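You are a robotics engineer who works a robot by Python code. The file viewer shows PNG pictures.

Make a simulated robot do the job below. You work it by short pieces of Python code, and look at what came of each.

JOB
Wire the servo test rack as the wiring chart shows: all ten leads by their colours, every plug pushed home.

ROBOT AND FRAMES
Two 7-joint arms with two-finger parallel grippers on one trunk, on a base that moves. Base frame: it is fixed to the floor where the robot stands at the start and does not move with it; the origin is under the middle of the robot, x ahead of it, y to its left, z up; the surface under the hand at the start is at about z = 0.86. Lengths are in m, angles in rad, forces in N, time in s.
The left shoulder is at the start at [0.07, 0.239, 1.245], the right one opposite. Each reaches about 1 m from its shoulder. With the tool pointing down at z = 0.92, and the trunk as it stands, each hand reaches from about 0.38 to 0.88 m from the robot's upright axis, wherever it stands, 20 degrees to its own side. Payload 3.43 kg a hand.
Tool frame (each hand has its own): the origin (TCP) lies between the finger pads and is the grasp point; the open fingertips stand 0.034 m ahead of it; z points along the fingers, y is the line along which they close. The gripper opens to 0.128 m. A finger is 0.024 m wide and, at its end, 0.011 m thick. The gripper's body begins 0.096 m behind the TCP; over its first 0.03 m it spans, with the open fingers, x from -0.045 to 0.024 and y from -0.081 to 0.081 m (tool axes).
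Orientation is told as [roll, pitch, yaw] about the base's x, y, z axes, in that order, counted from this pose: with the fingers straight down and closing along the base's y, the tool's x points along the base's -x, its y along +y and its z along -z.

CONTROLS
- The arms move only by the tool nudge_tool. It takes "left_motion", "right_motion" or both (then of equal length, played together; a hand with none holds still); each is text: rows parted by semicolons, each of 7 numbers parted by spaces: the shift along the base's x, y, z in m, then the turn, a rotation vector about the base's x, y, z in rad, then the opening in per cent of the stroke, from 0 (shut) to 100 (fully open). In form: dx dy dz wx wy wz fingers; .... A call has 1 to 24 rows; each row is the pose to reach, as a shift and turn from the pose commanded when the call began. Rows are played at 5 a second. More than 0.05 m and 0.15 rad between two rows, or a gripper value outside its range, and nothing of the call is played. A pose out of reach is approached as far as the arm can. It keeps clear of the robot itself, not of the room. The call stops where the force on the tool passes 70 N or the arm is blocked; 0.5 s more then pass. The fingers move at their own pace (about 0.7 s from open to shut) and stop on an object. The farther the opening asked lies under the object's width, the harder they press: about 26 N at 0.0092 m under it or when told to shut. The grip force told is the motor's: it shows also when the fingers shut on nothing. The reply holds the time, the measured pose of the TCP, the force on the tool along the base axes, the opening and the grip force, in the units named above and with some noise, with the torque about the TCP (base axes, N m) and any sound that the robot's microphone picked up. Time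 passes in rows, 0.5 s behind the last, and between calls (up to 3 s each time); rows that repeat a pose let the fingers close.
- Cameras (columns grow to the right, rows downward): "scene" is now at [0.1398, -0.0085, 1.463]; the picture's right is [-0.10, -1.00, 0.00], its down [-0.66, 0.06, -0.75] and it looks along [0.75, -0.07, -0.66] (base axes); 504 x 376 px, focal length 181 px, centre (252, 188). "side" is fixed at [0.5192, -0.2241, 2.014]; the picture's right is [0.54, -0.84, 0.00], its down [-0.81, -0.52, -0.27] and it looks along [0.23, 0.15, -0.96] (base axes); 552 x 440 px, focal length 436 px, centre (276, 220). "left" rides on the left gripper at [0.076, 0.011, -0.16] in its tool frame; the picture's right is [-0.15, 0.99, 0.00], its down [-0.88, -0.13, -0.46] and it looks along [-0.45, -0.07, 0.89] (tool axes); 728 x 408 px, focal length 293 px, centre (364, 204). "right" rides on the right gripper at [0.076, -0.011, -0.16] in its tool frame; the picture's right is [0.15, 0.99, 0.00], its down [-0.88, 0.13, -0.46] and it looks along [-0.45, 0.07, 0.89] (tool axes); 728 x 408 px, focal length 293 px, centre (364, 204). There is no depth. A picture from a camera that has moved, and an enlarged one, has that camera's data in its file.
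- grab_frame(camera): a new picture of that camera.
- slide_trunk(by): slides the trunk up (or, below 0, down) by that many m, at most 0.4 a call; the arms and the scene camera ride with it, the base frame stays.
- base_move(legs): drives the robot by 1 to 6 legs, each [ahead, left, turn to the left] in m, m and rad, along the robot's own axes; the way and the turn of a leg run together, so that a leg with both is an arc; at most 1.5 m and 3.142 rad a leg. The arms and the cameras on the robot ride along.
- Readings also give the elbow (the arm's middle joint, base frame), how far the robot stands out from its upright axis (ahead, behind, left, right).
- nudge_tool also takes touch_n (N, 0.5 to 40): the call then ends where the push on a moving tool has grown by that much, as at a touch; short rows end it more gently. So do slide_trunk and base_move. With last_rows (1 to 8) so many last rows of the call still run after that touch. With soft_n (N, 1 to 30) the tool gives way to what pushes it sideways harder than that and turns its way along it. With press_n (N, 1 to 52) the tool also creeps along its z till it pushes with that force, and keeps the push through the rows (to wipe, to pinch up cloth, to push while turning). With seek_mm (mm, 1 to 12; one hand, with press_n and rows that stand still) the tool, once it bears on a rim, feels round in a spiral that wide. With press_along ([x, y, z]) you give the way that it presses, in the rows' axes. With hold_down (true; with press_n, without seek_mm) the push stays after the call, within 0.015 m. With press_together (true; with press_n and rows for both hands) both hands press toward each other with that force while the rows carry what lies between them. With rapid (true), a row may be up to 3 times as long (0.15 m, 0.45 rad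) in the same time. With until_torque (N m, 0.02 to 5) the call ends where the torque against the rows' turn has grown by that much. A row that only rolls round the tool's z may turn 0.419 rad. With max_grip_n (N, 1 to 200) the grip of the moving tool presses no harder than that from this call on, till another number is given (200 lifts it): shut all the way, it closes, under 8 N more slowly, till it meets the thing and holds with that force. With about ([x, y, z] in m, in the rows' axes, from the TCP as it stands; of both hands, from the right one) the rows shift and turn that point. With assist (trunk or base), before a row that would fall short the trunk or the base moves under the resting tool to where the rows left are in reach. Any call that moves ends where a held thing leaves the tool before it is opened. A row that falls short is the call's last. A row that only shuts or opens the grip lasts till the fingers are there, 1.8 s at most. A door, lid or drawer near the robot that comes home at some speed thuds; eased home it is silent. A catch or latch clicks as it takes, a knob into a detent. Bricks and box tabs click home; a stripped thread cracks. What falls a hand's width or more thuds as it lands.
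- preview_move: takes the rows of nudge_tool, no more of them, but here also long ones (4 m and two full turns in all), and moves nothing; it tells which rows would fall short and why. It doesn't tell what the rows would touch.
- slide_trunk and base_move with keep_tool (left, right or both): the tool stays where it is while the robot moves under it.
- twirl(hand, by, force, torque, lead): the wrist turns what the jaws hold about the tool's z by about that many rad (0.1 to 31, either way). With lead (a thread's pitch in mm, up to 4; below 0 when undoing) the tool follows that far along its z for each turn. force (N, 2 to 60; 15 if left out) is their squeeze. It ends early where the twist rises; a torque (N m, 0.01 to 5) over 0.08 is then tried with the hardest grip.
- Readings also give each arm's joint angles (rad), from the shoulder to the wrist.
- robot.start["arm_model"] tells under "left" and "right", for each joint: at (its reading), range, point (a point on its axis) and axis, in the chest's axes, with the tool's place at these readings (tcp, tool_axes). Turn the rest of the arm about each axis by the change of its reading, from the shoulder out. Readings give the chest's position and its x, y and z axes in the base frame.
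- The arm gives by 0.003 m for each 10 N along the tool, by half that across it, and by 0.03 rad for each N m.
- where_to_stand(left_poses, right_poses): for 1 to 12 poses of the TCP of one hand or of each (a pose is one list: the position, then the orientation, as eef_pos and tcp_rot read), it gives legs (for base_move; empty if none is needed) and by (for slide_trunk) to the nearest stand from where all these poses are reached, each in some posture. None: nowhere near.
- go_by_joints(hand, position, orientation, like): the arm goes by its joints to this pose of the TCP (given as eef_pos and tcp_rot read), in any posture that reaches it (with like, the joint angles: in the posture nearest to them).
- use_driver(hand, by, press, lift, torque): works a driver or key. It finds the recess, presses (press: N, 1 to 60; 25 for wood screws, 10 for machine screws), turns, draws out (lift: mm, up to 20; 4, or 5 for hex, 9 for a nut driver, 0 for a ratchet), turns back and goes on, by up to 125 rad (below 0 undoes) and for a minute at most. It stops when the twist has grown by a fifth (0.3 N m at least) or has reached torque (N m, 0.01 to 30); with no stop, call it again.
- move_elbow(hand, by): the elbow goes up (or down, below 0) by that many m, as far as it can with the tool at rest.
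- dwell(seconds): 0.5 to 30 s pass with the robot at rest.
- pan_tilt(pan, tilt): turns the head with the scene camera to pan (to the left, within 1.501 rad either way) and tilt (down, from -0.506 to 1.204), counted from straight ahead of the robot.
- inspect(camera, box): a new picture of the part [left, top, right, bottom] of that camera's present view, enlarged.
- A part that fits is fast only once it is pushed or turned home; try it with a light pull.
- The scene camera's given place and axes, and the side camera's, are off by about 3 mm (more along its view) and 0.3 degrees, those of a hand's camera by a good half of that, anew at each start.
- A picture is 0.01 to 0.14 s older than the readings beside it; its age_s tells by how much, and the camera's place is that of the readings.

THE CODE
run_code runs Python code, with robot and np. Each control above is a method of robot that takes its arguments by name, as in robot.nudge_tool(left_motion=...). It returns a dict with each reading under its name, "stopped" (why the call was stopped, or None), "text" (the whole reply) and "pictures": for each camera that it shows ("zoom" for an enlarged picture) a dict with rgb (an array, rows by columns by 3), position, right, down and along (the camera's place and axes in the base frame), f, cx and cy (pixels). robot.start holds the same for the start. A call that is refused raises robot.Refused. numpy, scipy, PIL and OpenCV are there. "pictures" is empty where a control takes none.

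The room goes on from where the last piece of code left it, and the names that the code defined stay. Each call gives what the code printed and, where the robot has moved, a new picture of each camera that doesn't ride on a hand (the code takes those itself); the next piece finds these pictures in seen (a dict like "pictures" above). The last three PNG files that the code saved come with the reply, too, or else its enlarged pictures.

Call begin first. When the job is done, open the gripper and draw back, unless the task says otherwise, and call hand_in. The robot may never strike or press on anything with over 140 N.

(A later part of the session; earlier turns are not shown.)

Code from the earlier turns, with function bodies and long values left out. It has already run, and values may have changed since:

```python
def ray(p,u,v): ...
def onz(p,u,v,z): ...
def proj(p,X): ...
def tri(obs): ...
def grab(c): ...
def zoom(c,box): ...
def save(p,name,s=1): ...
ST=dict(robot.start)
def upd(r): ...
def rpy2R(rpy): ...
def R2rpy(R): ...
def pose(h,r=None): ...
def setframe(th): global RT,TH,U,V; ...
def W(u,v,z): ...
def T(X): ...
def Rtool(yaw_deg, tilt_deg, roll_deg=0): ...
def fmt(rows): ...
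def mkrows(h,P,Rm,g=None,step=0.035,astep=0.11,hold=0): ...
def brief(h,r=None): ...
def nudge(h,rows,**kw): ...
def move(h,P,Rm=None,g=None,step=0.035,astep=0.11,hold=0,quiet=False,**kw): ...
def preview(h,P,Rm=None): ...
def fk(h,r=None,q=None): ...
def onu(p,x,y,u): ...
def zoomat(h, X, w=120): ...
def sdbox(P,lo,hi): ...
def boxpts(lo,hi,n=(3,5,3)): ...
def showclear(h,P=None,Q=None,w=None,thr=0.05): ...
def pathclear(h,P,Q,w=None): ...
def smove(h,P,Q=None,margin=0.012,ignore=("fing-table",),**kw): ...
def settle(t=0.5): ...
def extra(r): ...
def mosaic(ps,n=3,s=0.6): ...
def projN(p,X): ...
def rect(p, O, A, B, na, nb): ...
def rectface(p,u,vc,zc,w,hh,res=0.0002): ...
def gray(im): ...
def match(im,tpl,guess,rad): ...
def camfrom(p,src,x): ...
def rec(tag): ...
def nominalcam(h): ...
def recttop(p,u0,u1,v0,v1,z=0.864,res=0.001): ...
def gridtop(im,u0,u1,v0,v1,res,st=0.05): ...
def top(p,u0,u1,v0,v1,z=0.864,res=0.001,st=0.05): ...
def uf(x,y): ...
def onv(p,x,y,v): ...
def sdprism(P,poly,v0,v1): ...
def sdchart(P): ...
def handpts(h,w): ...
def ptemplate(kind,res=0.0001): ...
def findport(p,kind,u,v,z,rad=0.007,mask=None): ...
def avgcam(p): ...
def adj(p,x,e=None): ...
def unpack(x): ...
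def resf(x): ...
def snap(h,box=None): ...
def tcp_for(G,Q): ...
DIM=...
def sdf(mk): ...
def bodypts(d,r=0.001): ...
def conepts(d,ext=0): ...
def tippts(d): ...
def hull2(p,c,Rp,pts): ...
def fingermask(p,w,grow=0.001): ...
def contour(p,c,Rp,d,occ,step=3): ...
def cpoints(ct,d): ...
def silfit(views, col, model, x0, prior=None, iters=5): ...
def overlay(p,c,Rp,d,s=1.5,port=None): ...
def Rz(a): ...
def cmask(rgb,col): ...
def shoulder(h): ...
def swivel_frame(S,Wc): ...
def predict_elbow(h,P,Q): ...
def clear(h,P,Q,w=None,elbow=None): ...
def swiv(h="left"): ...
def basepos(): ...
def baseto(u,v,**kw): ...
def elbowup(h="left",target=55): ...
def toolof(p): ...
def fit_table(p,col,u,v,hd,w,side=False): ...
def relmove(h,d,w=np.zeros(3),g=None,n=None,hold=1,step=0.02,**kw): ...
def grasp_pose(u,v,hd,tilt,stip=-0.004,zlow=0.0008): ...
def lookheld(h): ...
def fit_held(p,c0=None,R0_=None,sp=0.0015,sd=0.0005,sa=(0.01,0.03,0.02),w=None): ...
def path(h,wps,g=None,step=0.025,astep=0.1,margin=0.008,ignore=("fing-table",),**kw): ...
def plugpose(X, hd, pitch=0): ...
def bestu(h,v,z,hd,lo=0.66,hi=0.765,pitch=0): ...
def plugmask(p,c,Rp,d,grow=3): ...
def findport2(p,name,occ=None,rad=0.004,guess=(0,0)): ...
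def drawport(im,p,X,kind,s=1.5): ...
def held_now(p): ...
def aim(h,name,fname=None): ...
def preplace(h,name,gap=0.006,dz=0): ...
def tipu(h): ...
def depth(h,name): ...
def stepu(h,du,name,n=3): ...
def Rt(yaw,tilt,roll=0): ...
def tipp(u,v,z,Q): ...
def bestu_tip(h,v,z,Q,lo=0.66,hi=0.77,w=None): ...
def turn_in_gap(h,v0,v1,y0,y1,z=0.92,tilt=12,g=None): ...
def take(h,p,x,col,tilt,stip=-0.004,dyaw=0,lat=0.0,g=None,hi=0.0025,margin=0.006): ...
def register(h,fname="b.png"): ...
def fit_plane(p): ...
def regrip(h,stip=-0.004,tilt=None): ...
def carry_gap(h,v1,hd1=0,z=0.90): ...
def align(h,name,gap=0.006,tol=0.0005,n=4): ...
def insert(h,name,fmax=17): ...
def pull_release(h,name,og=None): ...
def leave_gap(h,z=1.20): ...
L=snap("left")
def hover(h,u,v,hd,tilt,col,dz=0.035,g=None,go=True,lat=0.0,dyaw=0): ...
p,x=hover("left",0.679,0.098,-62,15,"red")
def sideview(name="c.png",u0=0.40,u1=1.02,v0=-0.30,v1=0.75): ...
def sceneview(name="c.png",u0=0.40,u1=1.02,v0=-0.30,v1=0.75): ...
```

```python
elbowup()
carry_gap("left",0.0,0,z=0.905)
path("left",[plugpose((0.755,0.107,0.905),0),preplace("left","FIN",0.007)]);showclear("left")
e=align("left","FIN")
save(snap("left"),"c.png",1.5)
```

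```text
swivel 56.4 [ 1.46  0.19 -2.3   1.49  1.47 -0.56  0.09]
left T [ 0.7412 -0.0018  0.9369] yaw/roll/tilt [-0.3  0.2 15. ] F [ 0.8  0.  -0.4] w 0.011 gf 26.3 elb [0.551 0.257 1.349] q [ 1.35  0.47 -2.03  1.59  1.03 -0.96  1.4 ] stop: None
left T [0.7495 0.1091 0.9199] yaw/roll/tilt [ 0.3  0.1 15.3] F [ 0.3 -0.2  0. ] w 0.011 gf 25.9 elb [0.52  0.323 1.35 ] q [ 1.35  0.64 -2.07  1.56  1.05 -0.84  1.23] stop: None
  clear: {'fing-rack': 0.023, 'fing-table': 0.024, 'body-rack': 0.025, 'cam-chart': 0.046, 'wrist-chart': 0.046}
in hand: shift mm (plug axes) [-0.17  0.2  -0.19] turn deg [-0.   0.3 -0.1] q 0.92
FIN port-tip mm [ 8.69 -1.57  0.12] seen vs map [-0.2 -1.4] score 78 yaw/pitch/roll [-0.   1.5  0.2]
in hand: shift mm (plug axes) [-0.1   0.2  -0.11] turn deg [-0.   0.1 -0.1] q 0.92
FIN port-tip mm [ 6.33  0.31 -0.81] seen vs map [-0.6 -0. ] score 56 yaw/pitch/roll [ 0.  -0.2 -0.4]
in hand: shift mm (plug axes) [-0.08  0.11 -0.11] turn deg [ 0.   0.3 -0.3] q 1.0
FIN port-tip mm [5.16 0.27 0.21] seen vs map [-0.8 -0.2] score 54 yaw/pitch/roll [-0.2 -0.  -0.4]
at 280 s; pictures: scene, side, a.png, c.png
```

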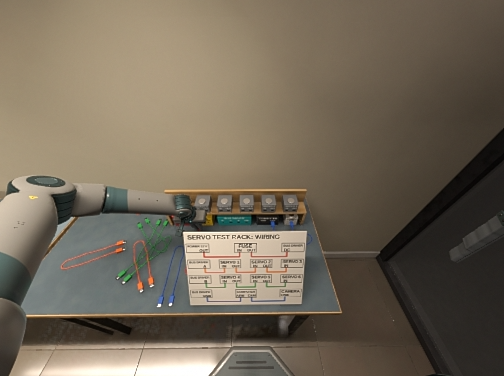

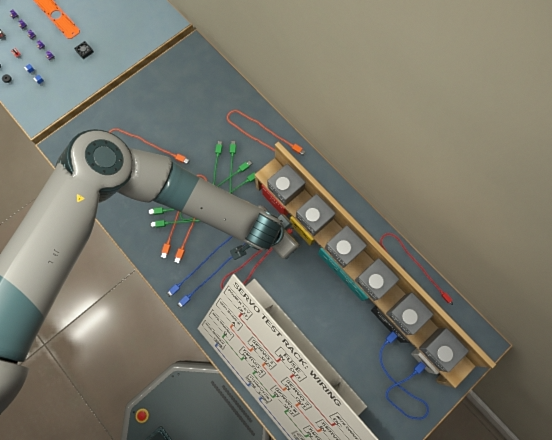

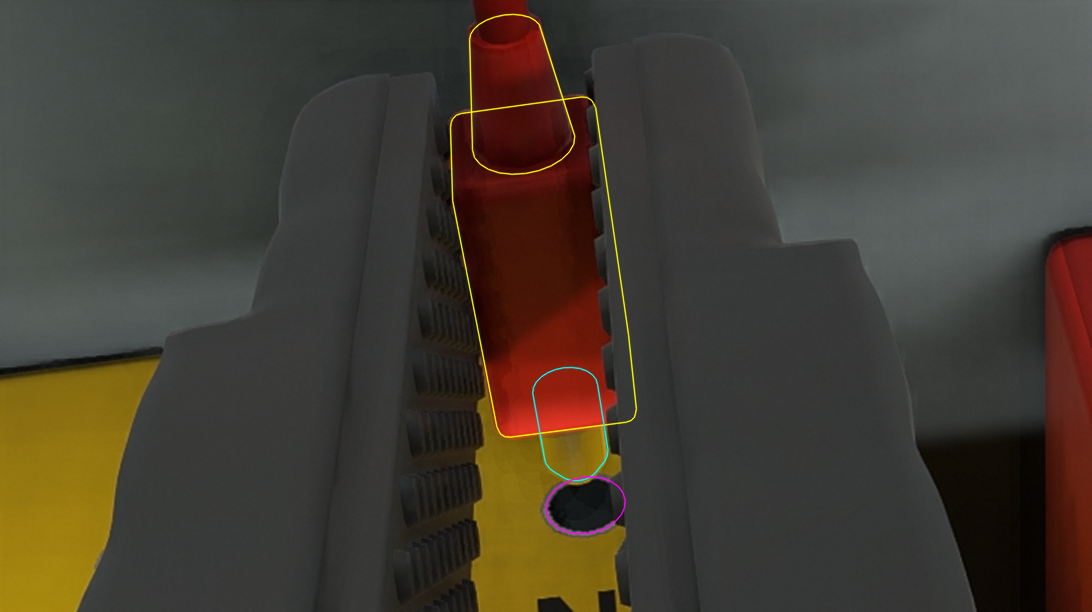

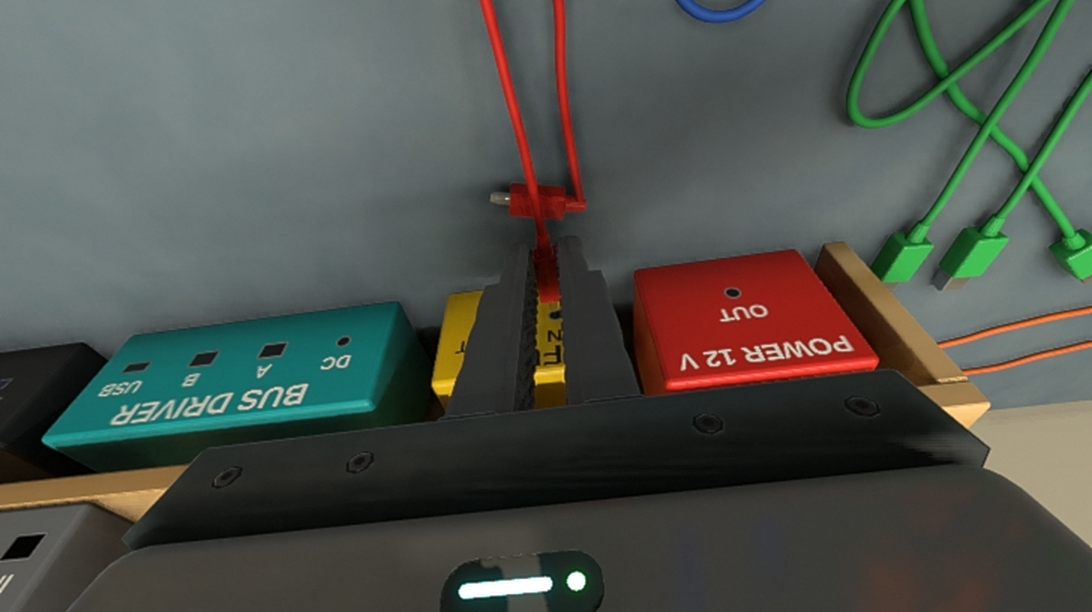

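```python
path("left",[plugpose((0.752,0.107,0.90),0),plugpose((0.752,0.197,0.90),0),preplace("left","PWR",0.007)]);showclear("left")
e=align("left","PWR")
if insert("left","PWR"): pull_release("left","PWR")
else: aim("left","PWR","b.png")
save(snap("left"),"c.png",1.5)
```

```text
left T [0.7501 0.1988 0.9203] yaw/roll/tilt [ 0.2  0.3 15.1] F [ 0.9  0.1 -0.3] w 0.0109 gf 25.6 elb [0.489 0.371 1.364] q [ 1.37  0.77 -2.11  1.51  1.14 -0.74  1.04] stop: None
  clear: {'fing-rack': 0.022, 'fing-table': 0.024, 'body-rack': 0.024}
in hand: shift mm (plug axes) [-0.09  0.26 -0.1 ] turn deg [-0.   0.1  0.1] q 0.52
PWR port-tip mm [ 7.78 -1.29  0.54] seen vs map [0.3 0.2] score 82 yaw/pitch/roll [0.2 1.3 0.3]
in hand: shift mm (plug axes) [0.28 0.21 0.21] turn deg [-0.   0.1 -0. ] q 0.61
PWR port-tip mm [5.05 0.77 0.69] seen vs map [0.3 1.1] score 56 yaw/pitch/roll [-0.5  0.4  0.2]
in hand: shift mm (plug axes) [0.31 0.19 0.23] turn deg [-0.  0. -0.] q 0.61
PWR port-tip mm [ 5.57 -0.86 -0.07] seen vs map [0.1 0.6] score 71 yaw/pitch/roll [-0.4  0.4  0.2]
in hand: shift mm (plug axes) [0.29 0.2  0.2 ] turn deg [-0.   0.1 -0. ] q 0.6
PWR port-tip mm [5.76 0.16 1.07] seen vs map [-0.8  0.9] score 68 yaw/pitch/roll [-0.5  0.4  0.2]
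first stop: depth 3.7 F [-4.9 -2.  -0.7]
  du 0.0015 depth 3.7 F [-5.  -1.8 -2.2]
  du 0.0015 depth 5.0 F [-8.1 -1.6 -1.4]
  du 0.0015 depth 5.1 F [-8.9 -1.5  0.8]
  du 0.0015 depth 6.5 F [-10.6  -1.1   0.4]
  | heard: snap
  du 0.0015 depth 7.7 F [-8.4 -1.3  0.8]
  du 0.0012 depth 8.9 F [-8.3 -1.8 -0.3]
  du 0.0012 depth 9.0 F [-10.1  -1.8  -1.6]
  du 0.0012 depth 9.0 F [-13.2  -0.9   1.9]
  du -0.003 depth 9.1 F [-7.3 -0.3 -0.8]
  du -0.003 depth 9.1 F [-1.9 -0.2 -2.9]
  du -0.0012 depth 9.0 F [ 1.9 -1.9 -3. ]
  du 0.001 depth 9.1 F [ 0.1 -2.  -3.9]
pull test 9.0 9.0 True
at 300 s; pictures: scene, side, a.png, b.png, c.png
```

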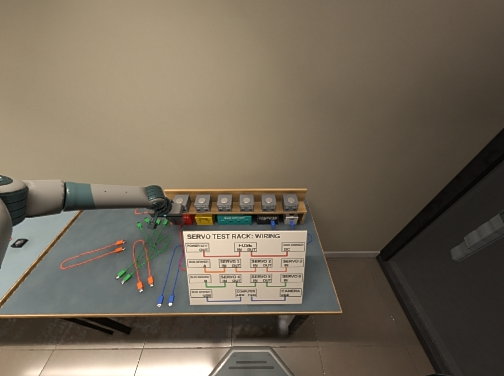

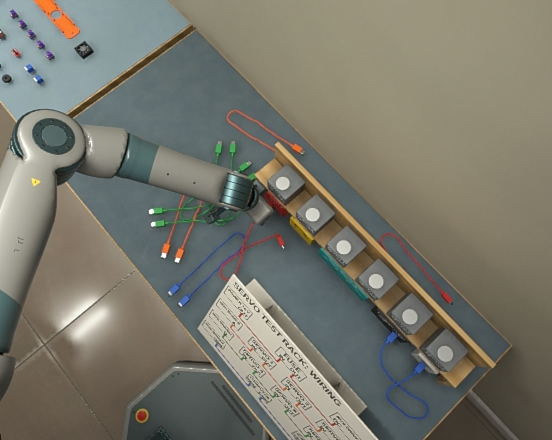

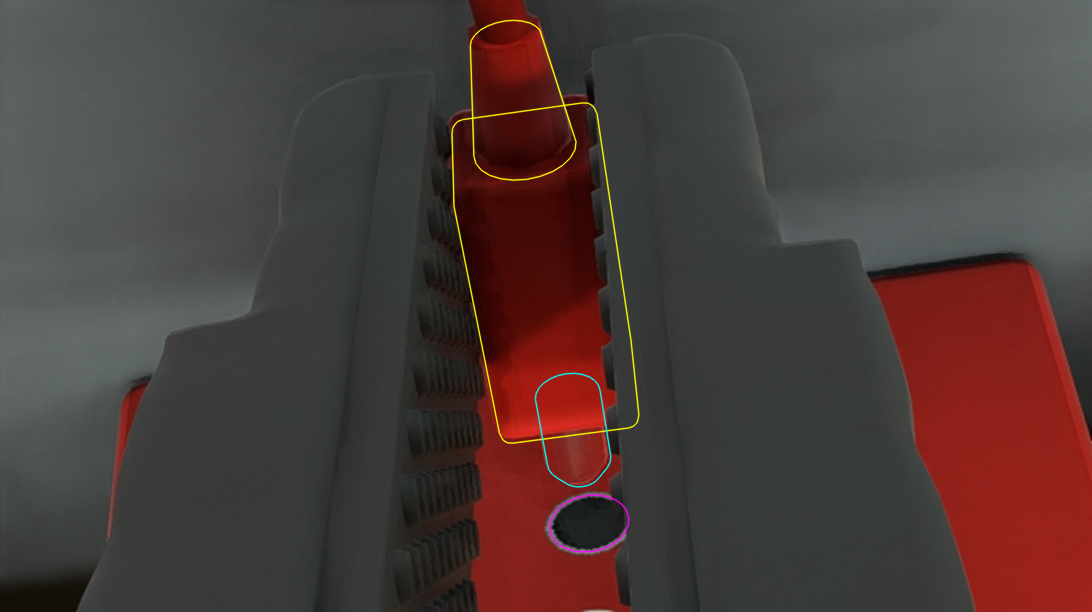

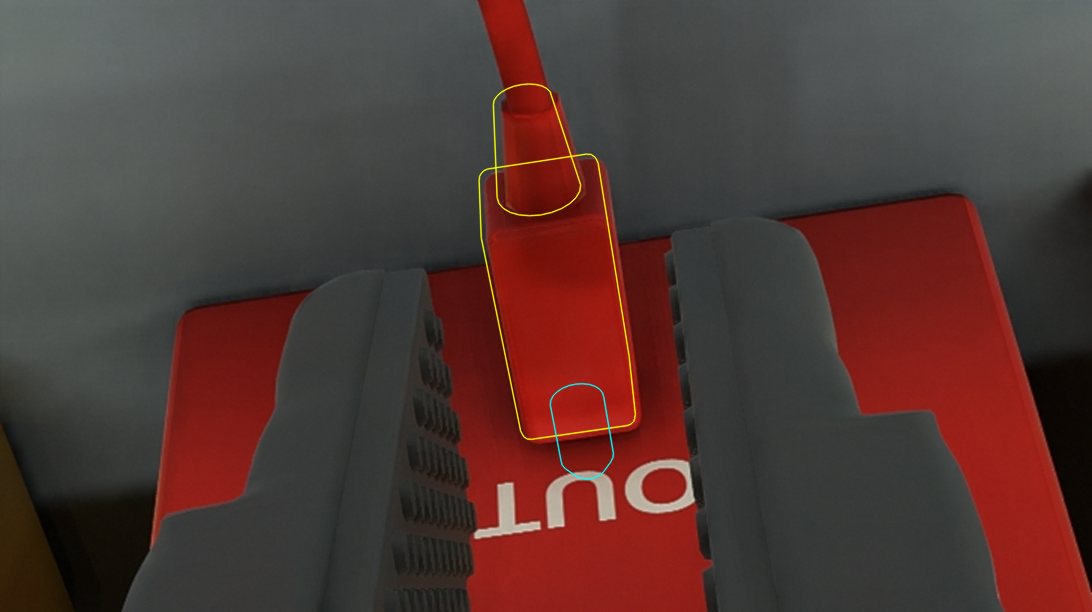

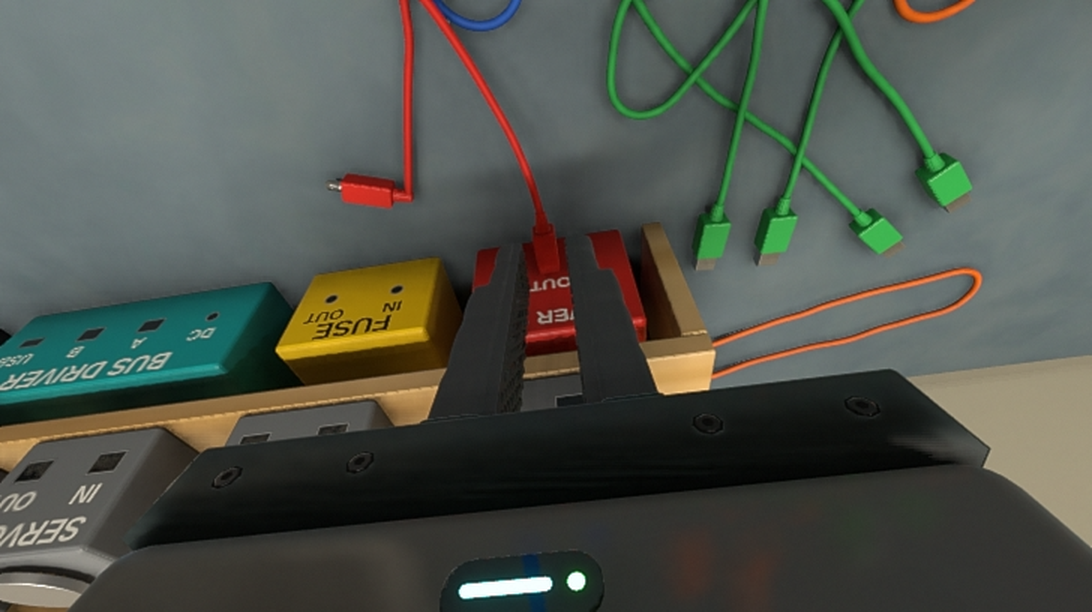

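```python
L=snap("left");X=T(onz(L,367/1.5,191/1.5,0.866));print(X)
p=zoomat("left",W(*X),130);x,q,M=fit_table(p,"red",X[0],X[1],-105,0.018);save(overlay(p,*M),"a.png")
def options(h,x,col,tilt=15,lats=(0,0.01,0.02,0.03,0.04,0.05),dys=(0,-10,10,-20,20)):
    for dy in dys:
        o=[]
        for lat in lats:
            hd=np.degrees(x[2])+dy;off=lat*np.array([-np.sin(np.radians(hd)),np.cos(np.radians(hd))])
            c=clear(h,*grasp_pose(x[0]+off[0],x[1]+off[1],hd,tilt),2*abs(lat)+DIM[col]["W"]+0.012);k=min((k for k in c if "table" not in k),key=c.get);o.append("%.3f:%s %.3f"%(lat,k,c[k]))
        print(dy,o)
options("left",x,"red",lats=(0,-0.02,-0.03,-0.04,-0.05))
```

```text
[0.743  0.1055 0.866 ]
plug on table u,v,hd [0.7433 0.1064] -109.6 q 0.93
0 ['0.000:body-rack -0.032', '-0.020:body-rack -0.025', '-0.030:body-rack -0.023', '-0.040:body-rack -0.014', '-0.050:body-rack -0.004']
-10 ['0.000:body-rack -0.028', '-0.020:body-rack -0.025', '-0.030:body-rack -0.025', '-0.040:body-rack -0.023', '-0.050:body-rack -0.014']
10 ['0.000:body-rack -0.033', '-0.020:body-rack -0.023', '-0.030:body-rack -0.013', '-0.040:body-rack -0.003', '-0.050:fing-rack 0.006']
-20 ['0.000:body-rack -0.029', '-0.020:body-rack -0.025', '-0.030:body-rack -0.025', '-0.040:body-rack -0.025', '-0.050:body-rack -0.022']
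20 ['0.000:body-rack -0.031', '-0.020:body-rack -0.011', '-0.030:body-rack -0.001', '-0.040:body-rack 0.009', '-0.050:fing-rack 0.014']
at 300 s; pictures: a.png
```

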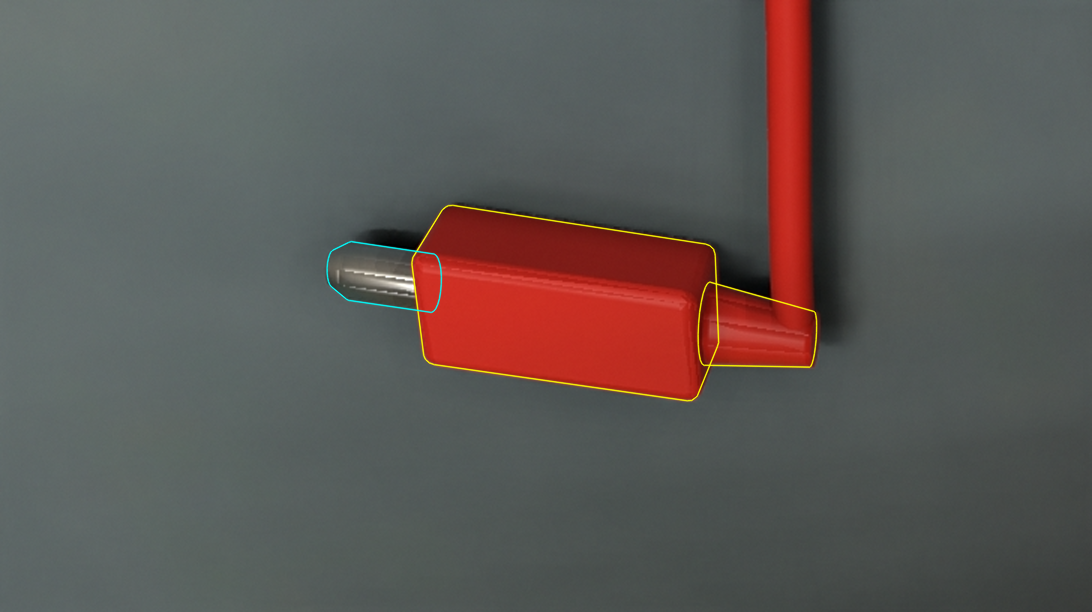

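```python
a=T(onz(L,408/1.5,150/1.5,0.864));b=T(onz(L,408/1.5,60/1.5,0.862));print(a,b)
def pinch(h,u,v,hd,tilt=3,g=14,hi=0.003):
    Pg,Qg=grasp_pose(u,v,hd,tilt,stip=0)
    path(h,[(Pg+[0,0,0.025],Qg)],g=g,margin=0.006);settle()
    r=nudge(h,[[0,0,-0.0025*k,0,0,0,g] for k in range(1,14)],touch_n=2.5)
    dz=pose(h)[0][2]-Pg[2];print("touch" if r["stopped"] else "no touch","dz mm",round(dz*1000,1))
    if dz>hi: raise RuntimeError("landed high")
    nudge(h,[[0,0,0.0005,0,0,0,gg] for gg in (g,0,0)]);settle();brief(h)
hd=np.degrees(np.arctan2(a[1]-b[1],a[0]-b[0]));vv=a[1]+(0.714-a[0])*np.tan(np.radians(hd));print(hd,vv)
path("left",[tipp(0.735,0.19,0.93,Rt(0,10)),tipp(0.72,vv,0.92,Rt(hd,4))],g=14)
pinch("left",0.714,vv,hd)
P,Q=pose("left")
path("left",[(P+W(0,0,0.003),Q),(P+W(-0.045,0.005,0.003),Q)],step=0.008)
nudge("left",[[0,0,-0.002,0,0,0,0],[0,0,-0.002,0,0,0,14],[0,0,-0.002,0,0,0,14],[0,0,0.02,0,0,0,14],[0,0,0.05,0,0,0,30]]);settle()
L=snap("left");save(L,"c.png",1.5);save(top(L,0.56,0.80,0.0,0.28,0.868,0.0004,0.02),"b.png")
```

```text
[0.7256 0.1347 0.864 ] [0.6862 0.1489 0.862 ]
-19.914999566903916 0.13886077447621764
left T [0.7167 0.1386 0.9552] yaw/roll/tilt [-19.7  -0.2   4. ] F [ 0.1 -0.5 -0.5] w 0.0191 gf 0.1 elb [0.51  0.345 1.393] q [ 1.48  0.7  -2.14  1.59  1.43 -0.88  0.62] stop: None
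left T [0.7112 0.139  0.9196] yaw/roll/tilt [-19.7   0.1   3.2] F [ 0.7 -0.1  0.2] w 0.0191 gf 0.2 elb [0.514 0.335 1.368] q [ 1.42  0.67 -2.14  1.52  1.41 -0.86  0.61] stop: None
  | stopped in row 13 (left hand): the force on the tool changed by as much as was asked; the commanded pose now lies on the row's line, as far along as the tool got
touch dz mm -0.4
left T [0.7133 0.1392 0.8951] yaw/roll/tilt [-19.7   0.1   3. ] F [ 0.1 -0.2 -0.1] w 0.0029 gf 26.3 elb [0.516 0.328 1.35 ] q [ 1.36  0.65 -2.13  1.47  1.4  -0.83  0.6 ] stop: None
left T [0.6688 0.144  0.8976] yaw/roll/tilt [-19.6   0.2   3.1] F [ 0.1 -0.3  0. ] w 0.0029 gf 25.6 elb [0.501 0.352 1.359] q [ 1.36  0.73 -2.14  1.63  1.27 -0.84  0.73] stop: None
at 312 s; pictures: scene, side, c.png, b.png
```

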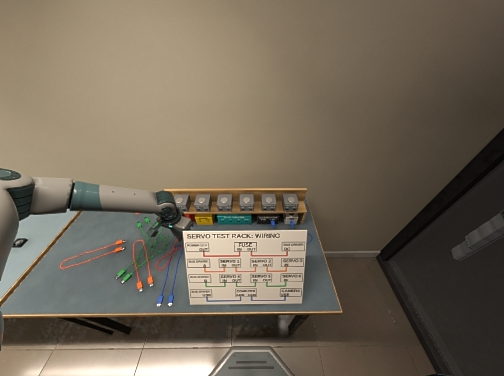

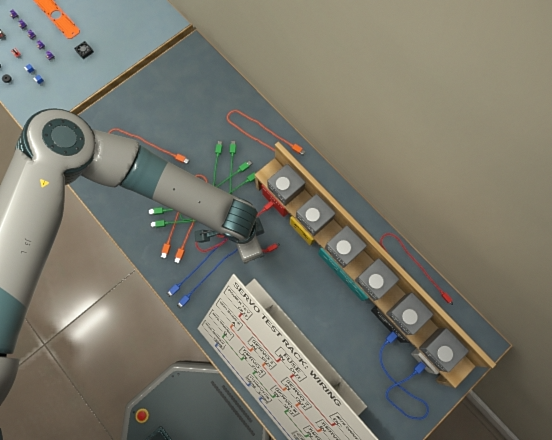

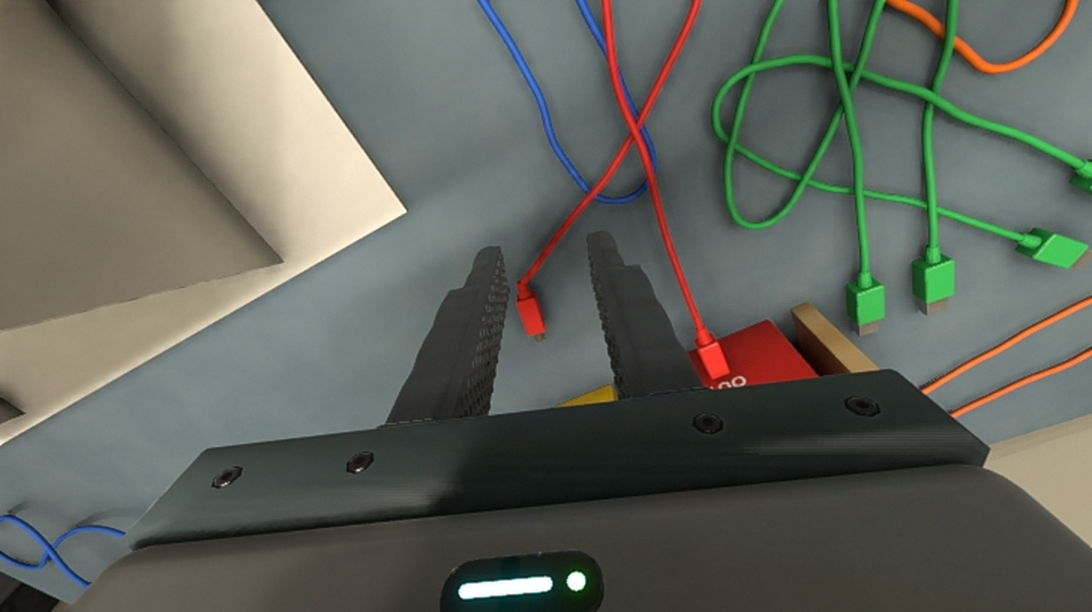

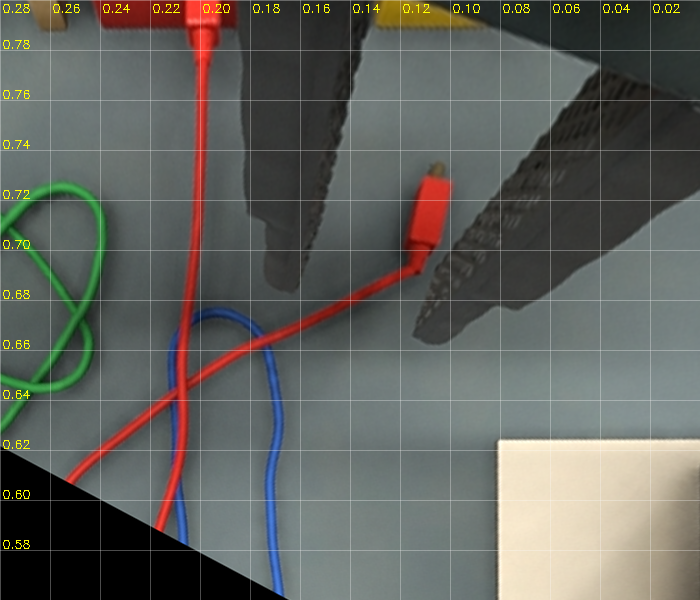

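```python
elbowup()
path("left",[tipp(0.715,0.125,0.925,Rt(-15,10))],g=22)
p,x=hover("left",0.717,0.108,-12,15,"red",dz=0.03);showclear("left")
P2=take("left",p,x,"red",15)
def plug_in(h,name):
    path(h,[preplace(h,name,0.007)]);showclear(h,thr=0.03)
    e=align(h,name,tol=0.0007)
    ok=insert(h,name) and pull_release(h,name)
    if not ok: aim(h,name,"b.png")
    save(snap(h),"c.png",1.5);print("OK" if ok else "FAILED",name);return ok
P,Q=pose("left")
path("left",[(P+[0,0,0.025],Q),plugpose((0.752,0.107,0.895),0)])
plug_in("left","FIN")
```

```text
swivel 53.8 [ 1.59  0.7  -2.35  1.73  1.38 -0.77  0.78]
left T [0.7098 0.126  0.9599] yaw/roll/tilt [-15.4  -0.1  10.1] F [-0.4  0.1  0.5] w 0.0278 gf 0.1 elb [0.507 0.355 1.395] q [ 1.49  0.73 -2.17  1.7   1.23 -0.82  0.89] stop: None
left T [0.7035 0.1114 0.9254] yaw/roll/tilt [-11.9   0.1  15. ] F [-1.  -1.  -0.4] w 0.0278 gf 0.0 elb [0.501 0.355 1.363] q [ 1.39  0.72 -2.13  1.72  0.99 -0.79  1.13] stop: None
plug on table u,v,hd [0.7139 0.109 ] -12.8 q 0.76
  clear: {'fing-table': 0.029, 'cam-chart': 0.034, 'wrist-chart': 0.016, 'fore-chart': 0.024}
  | stopped in row 10 (left hand): the force on the tool changed by as much as was asked; the commanded pose now lies on the row's line, as far along as the tool got
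touch dz mm -1.4
left T [0.7025 0.1116 0.8957] yaw/roll/tilt [-12.7   0.1  14.8] F [ 1.  -0.5 -0.2] w 0.011 gf 26.3 elb [0.502 0.342 1.346] q [ 1.33  0.7  -2.13  1.66  0.96 -0.76  1.11] stop: None
along its axis mm [0.87 0.11] q 0.88
in hand: shift mm (plug axes) [0.01 0.12 0.01] turn deg [-0.   0.3 -0.1] q 0.88
left T [0.7389 0.1065 0.9264] yaw/roll/tilt [-0.1  0.2 15.2] F [ 0.6  1.2 -1.1] w 0.011 gf 26.0 elb [0.513 0.331 1.355] q [ 1.37  0.67 -2.08  1.62  1.03 -0.86  1.26] stop: None
left T [0.7518 0.1089 0.922 ] yaw/roll/tilt [-0.1 -0.3 15.1] F [0.6 0.2 0.1] w 0.011 gf 26.6 elb [0.52  0.327 1.352] q [ 1.36  0.65 -2.07  1.56  1.07 -0.83  1.21] stop: None
  clear: {'fing-rack': 0.021, 'fing-table': 0.026, 'body-rack': 0.023}
in hand: shift mm (plug axes) [-0.12  0.09 -0.14] turn deg [ 0.   0.6 -0.3] q 0.88
FIN port-tip mm [ 6.5  -0.86  0.81] seen vs map [-0.2  1.4] score 71 yaw/pitch/roll [-0.4  0.2 -0.2]
  | stopped in row 8 (left hand): the force on the tool changed by as much as was asked; the commanded pose now lies on the row's line, as far along as the tool got
first stop: depth -0.5 F [ 0.2 -1.2 -3. ]
  du 0.0015 depth -0.4 F [-2.3 -2.6 -2.3]
  du 0.0015 depth 1.9 F [-2.6 -3.4 -2. ]
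  du 0.0015 depth 2.4 F [-4.2 -3.6 -1.8]
  du 0.0015 depth 4.6 F [-6.5 -3.2 -0.6]
  du 0.0015 depth 3.9 F [-8.6 -2.2  0.1]
  du 0.0015 depth 5.1 F [-8.8 -2.1  0.8]
  du 0.0015 depth 5.5 F [-9.9 -1.7  1.3]
  | heard: snap
  du 0.0015 depth 9.4 F [-7.9 -2.1 -0.3]
  du 0.0012 depth 9.4 F [-7.1 -2.7 -1.1]
  du 0.0012 depth 9.6 F [-10.3  -2.4  -0.6]
  du 0.0012 depth 9.7 F [-12.8  -2.3  -1. ]
  du -0.003 depth 9.6 F [-8.5 -1.5 -2.2]
  du -0.003 depth 9.6 F [-2.4 -2.9 -3.3]
  du -0.0012 depth 9.6 F [ 2.5 -2.5 -5.2]
  du 0.001 depth 9.6 F [ 0.1 -3.1 -2.9]
pull test 9.7 9.6 True
OK FIN
at 339 s; pictures: scene, side, a.png, b.png, c.png
```

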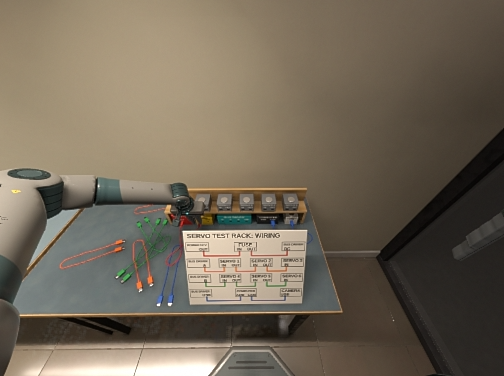

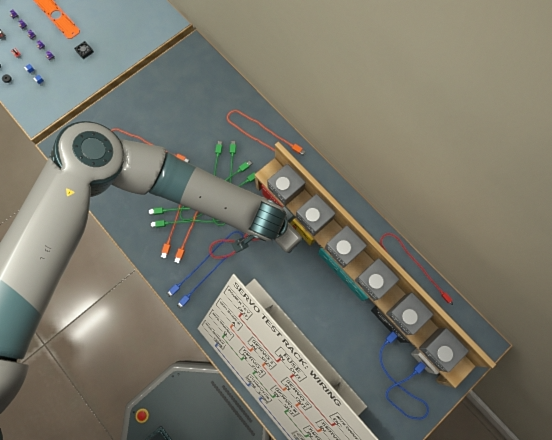

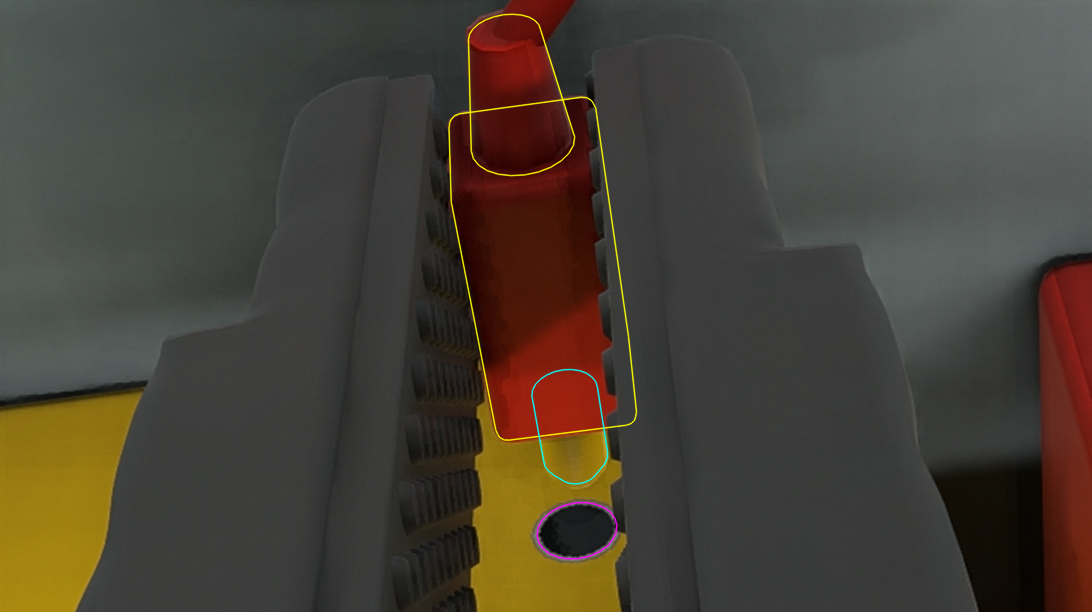

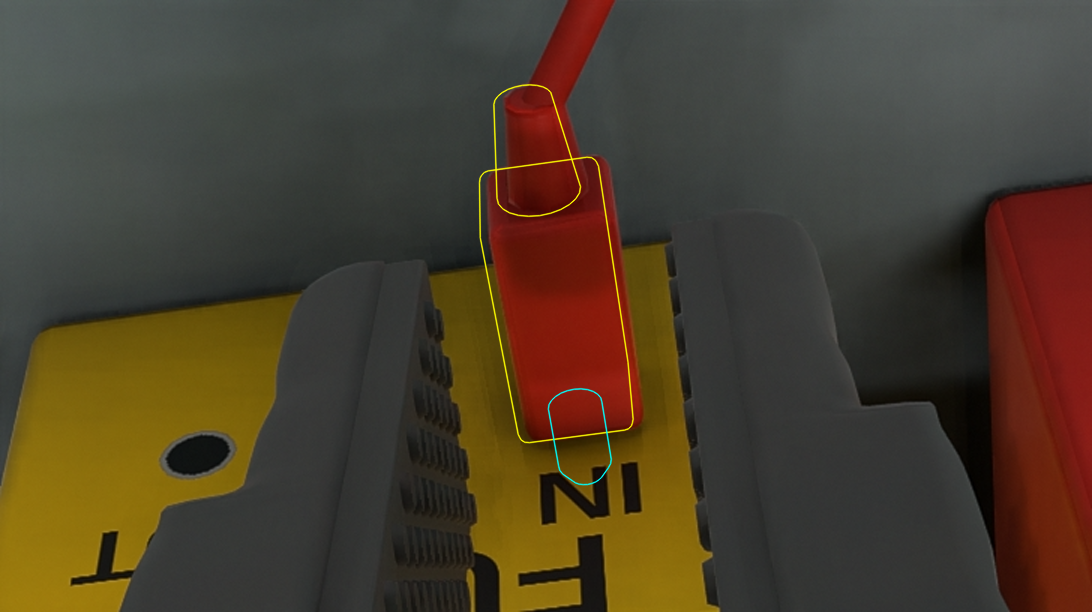

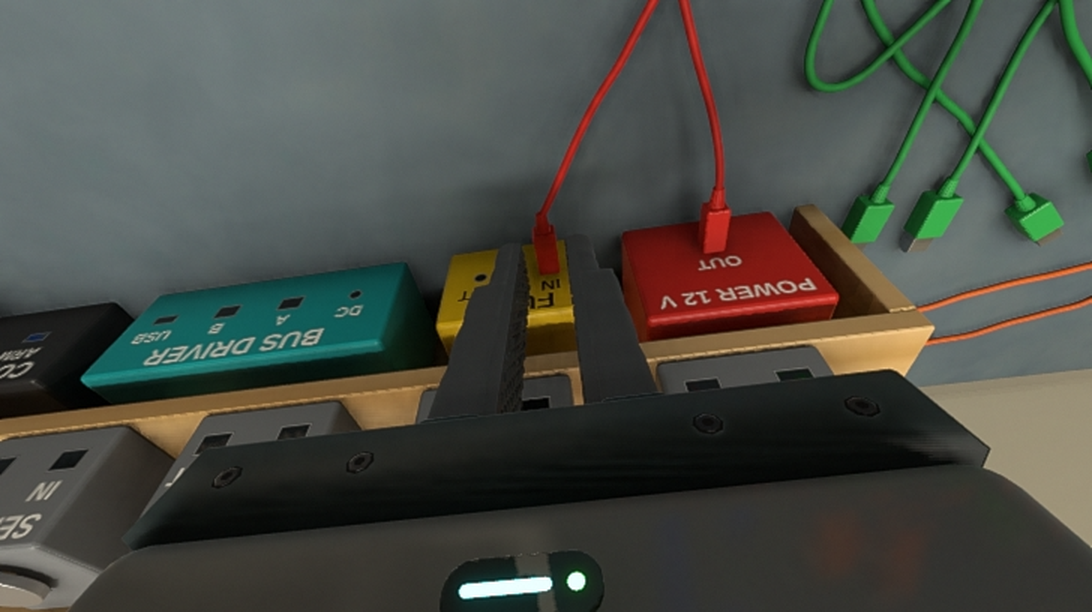

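```python
path("left",[tipp(0.745,0.12,0.95,Rt(0,10)),tipp(0.72,0.24,0.98,Rt(0,5)),tipp(0.58,0.26,1.02,Rt(-60,0))],g=100);settle()
L=snap("left");save(L,"a.png",1.5)
path("left",[tipp(0.54,0.27,1.02,Rt(-120,0)),tipp(0.52,0.25,1.02,Rt(-178,0))],g=100);settle();showclear("left")
L=snap("left");save(L,"b.png",1.5);save(top(L,0.40,0.80,0.05,0.50,0.866,0.0005,0.05),"c.png")
```

```text
left T [0.5804 0.2574 1.0555] yaw/roll/tilt [-59.8   0.1   0.2] F [-1.  -0.5 -0.7] w 0.1274 gf 0.1 elb [0.361 0.474 1.44 ] q [ 1.68  1.17 -2.15  2.04  1.38 -1.13 -0.15] stop: None
left T [0.5198 0.2518 1.0543] yaw/roll/tilt [-177.9    0.2   -0.1] F [0.2 0.1 0.4] w 0.1274 gf 0.0 elb [0.327 0.488 1.434] q [ 1.66  1.27 -2.15  2.21  1.28 -1.16 -2.11] stop: None
  clear: {}
at 351 s; pictures: scene, side, a.png, b.png, c.png
```

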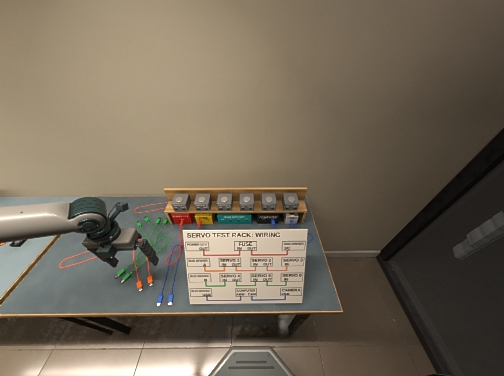

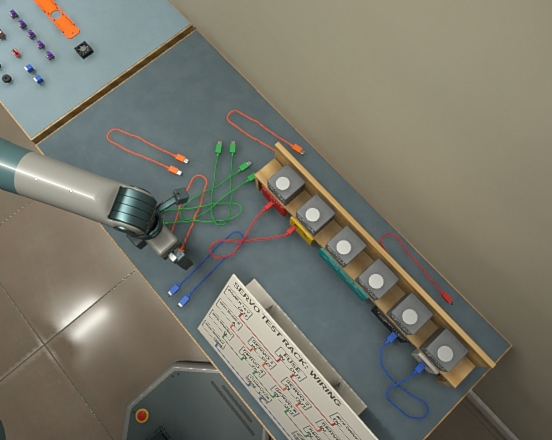

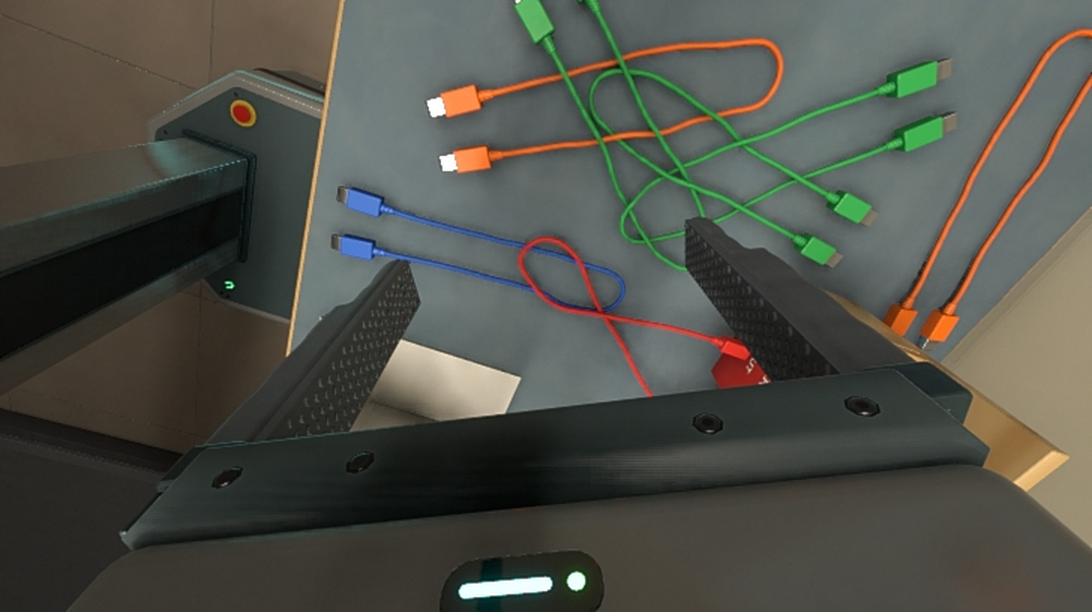

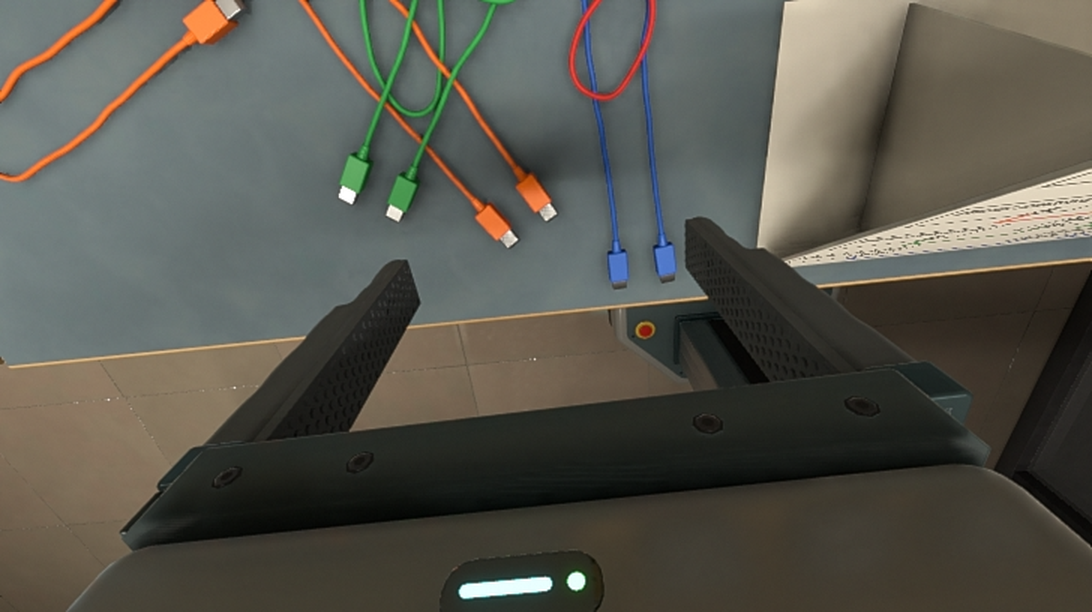

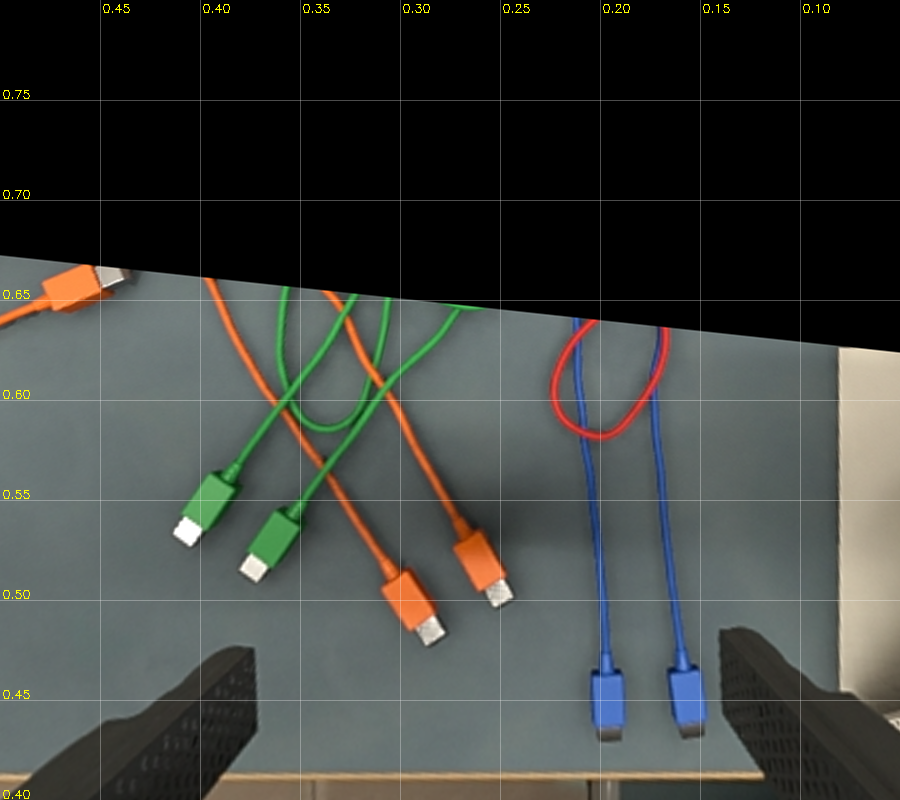

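```python
path("left",[tipp(0.47,0.21,0.94,Rt(-178,12))],g=25)
p,x=hover("left",0.450,0.196,-178,15,"blue");showclear("left")
P2=take("left",p,x,"blue",15)
preview("left",*plugpose((0.27,0.23,0.93),-178))
path("left",[plugpose((0.44,0.197,0.885),-178),plugpose((0.30,0.22,0.92),-178),plugpose((0.28,0.23,0.98),-178)],step=0.015);settle()
sideview("a.png",0.25,0.85,-0.1,0.6);sceneview("c.png",0.25,0.85,-0.1,0.6)
```

```text
left T [0.4761 0.2098 0.9738] yaw/roll/tilt [-178.2   -0.1   11.7] F [-0.1  0.2 -0.2] w 0.0324 gf 0.2 elb [0.385 0.459 1.392] q [ 1.45  1.09 -2.16  2.12  1.32 -1.11 -2.04] stop: None
left T [0.4631 0.1956 0.9303] yaw/roll/tilt [-178.1   -0.1   14.9] F [-0.1 -0.3  0.2] w 0.0324 gf 0.0 elb [0.409 0.442 1.368] q [ 1.36  1.02 -2.17  2.05  1.32 -1.06 -2.02] stop: None
plug on table u,v,hd [0.4519 0.196 ] -177.8 q 1.0
  clear: {'fing-table': 0.036, 'body-chart': 0.033}
  | stopped in row 10 (left hand): the force on the tool changed by as much as was asked; the commanded pose now lies on the row's line, as far along as the tool got
touch dz mm -1.0
left T [0.4629 0.1979 0.8971] yaw/roll/tilt [-177.9    0.1   15. ] F [-0.4 -0.3 -0.2] w 0.0151 gf 26.3 elb [0.415 0.434 1.346] q [ 1.29  0.99 -2.17  1.97  1.29 -1.   -2.04] stop: None
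along its axis mm [-1.19  0.11] q 1.0
in hand: shift mm (plug axes) [ 0.02  0.16 -0.03] turn deg [-0.   0.1  0.1] q 1.0
every row is in reach
  | left hand out of reach, approached as far as the arm can: row 1 (row 1: joint 4 at its end (1 is at the shoulder); short by 0.01 m and 0.0 rad)
left T [0.2965 0.2285 1.0022] yaw/roll/tilt [-178.     0.1   15. ] F [1.  0.7 0.9] w 0.0151 gf 26.3 elb [0.25  0.508 1.39 ] q [ 1.23  1.43 -2.1   2.52  1.05 -1.23 -1.92] stop: None
at 366 s; pictures: scene, side, b.png, a.png, c.png
```

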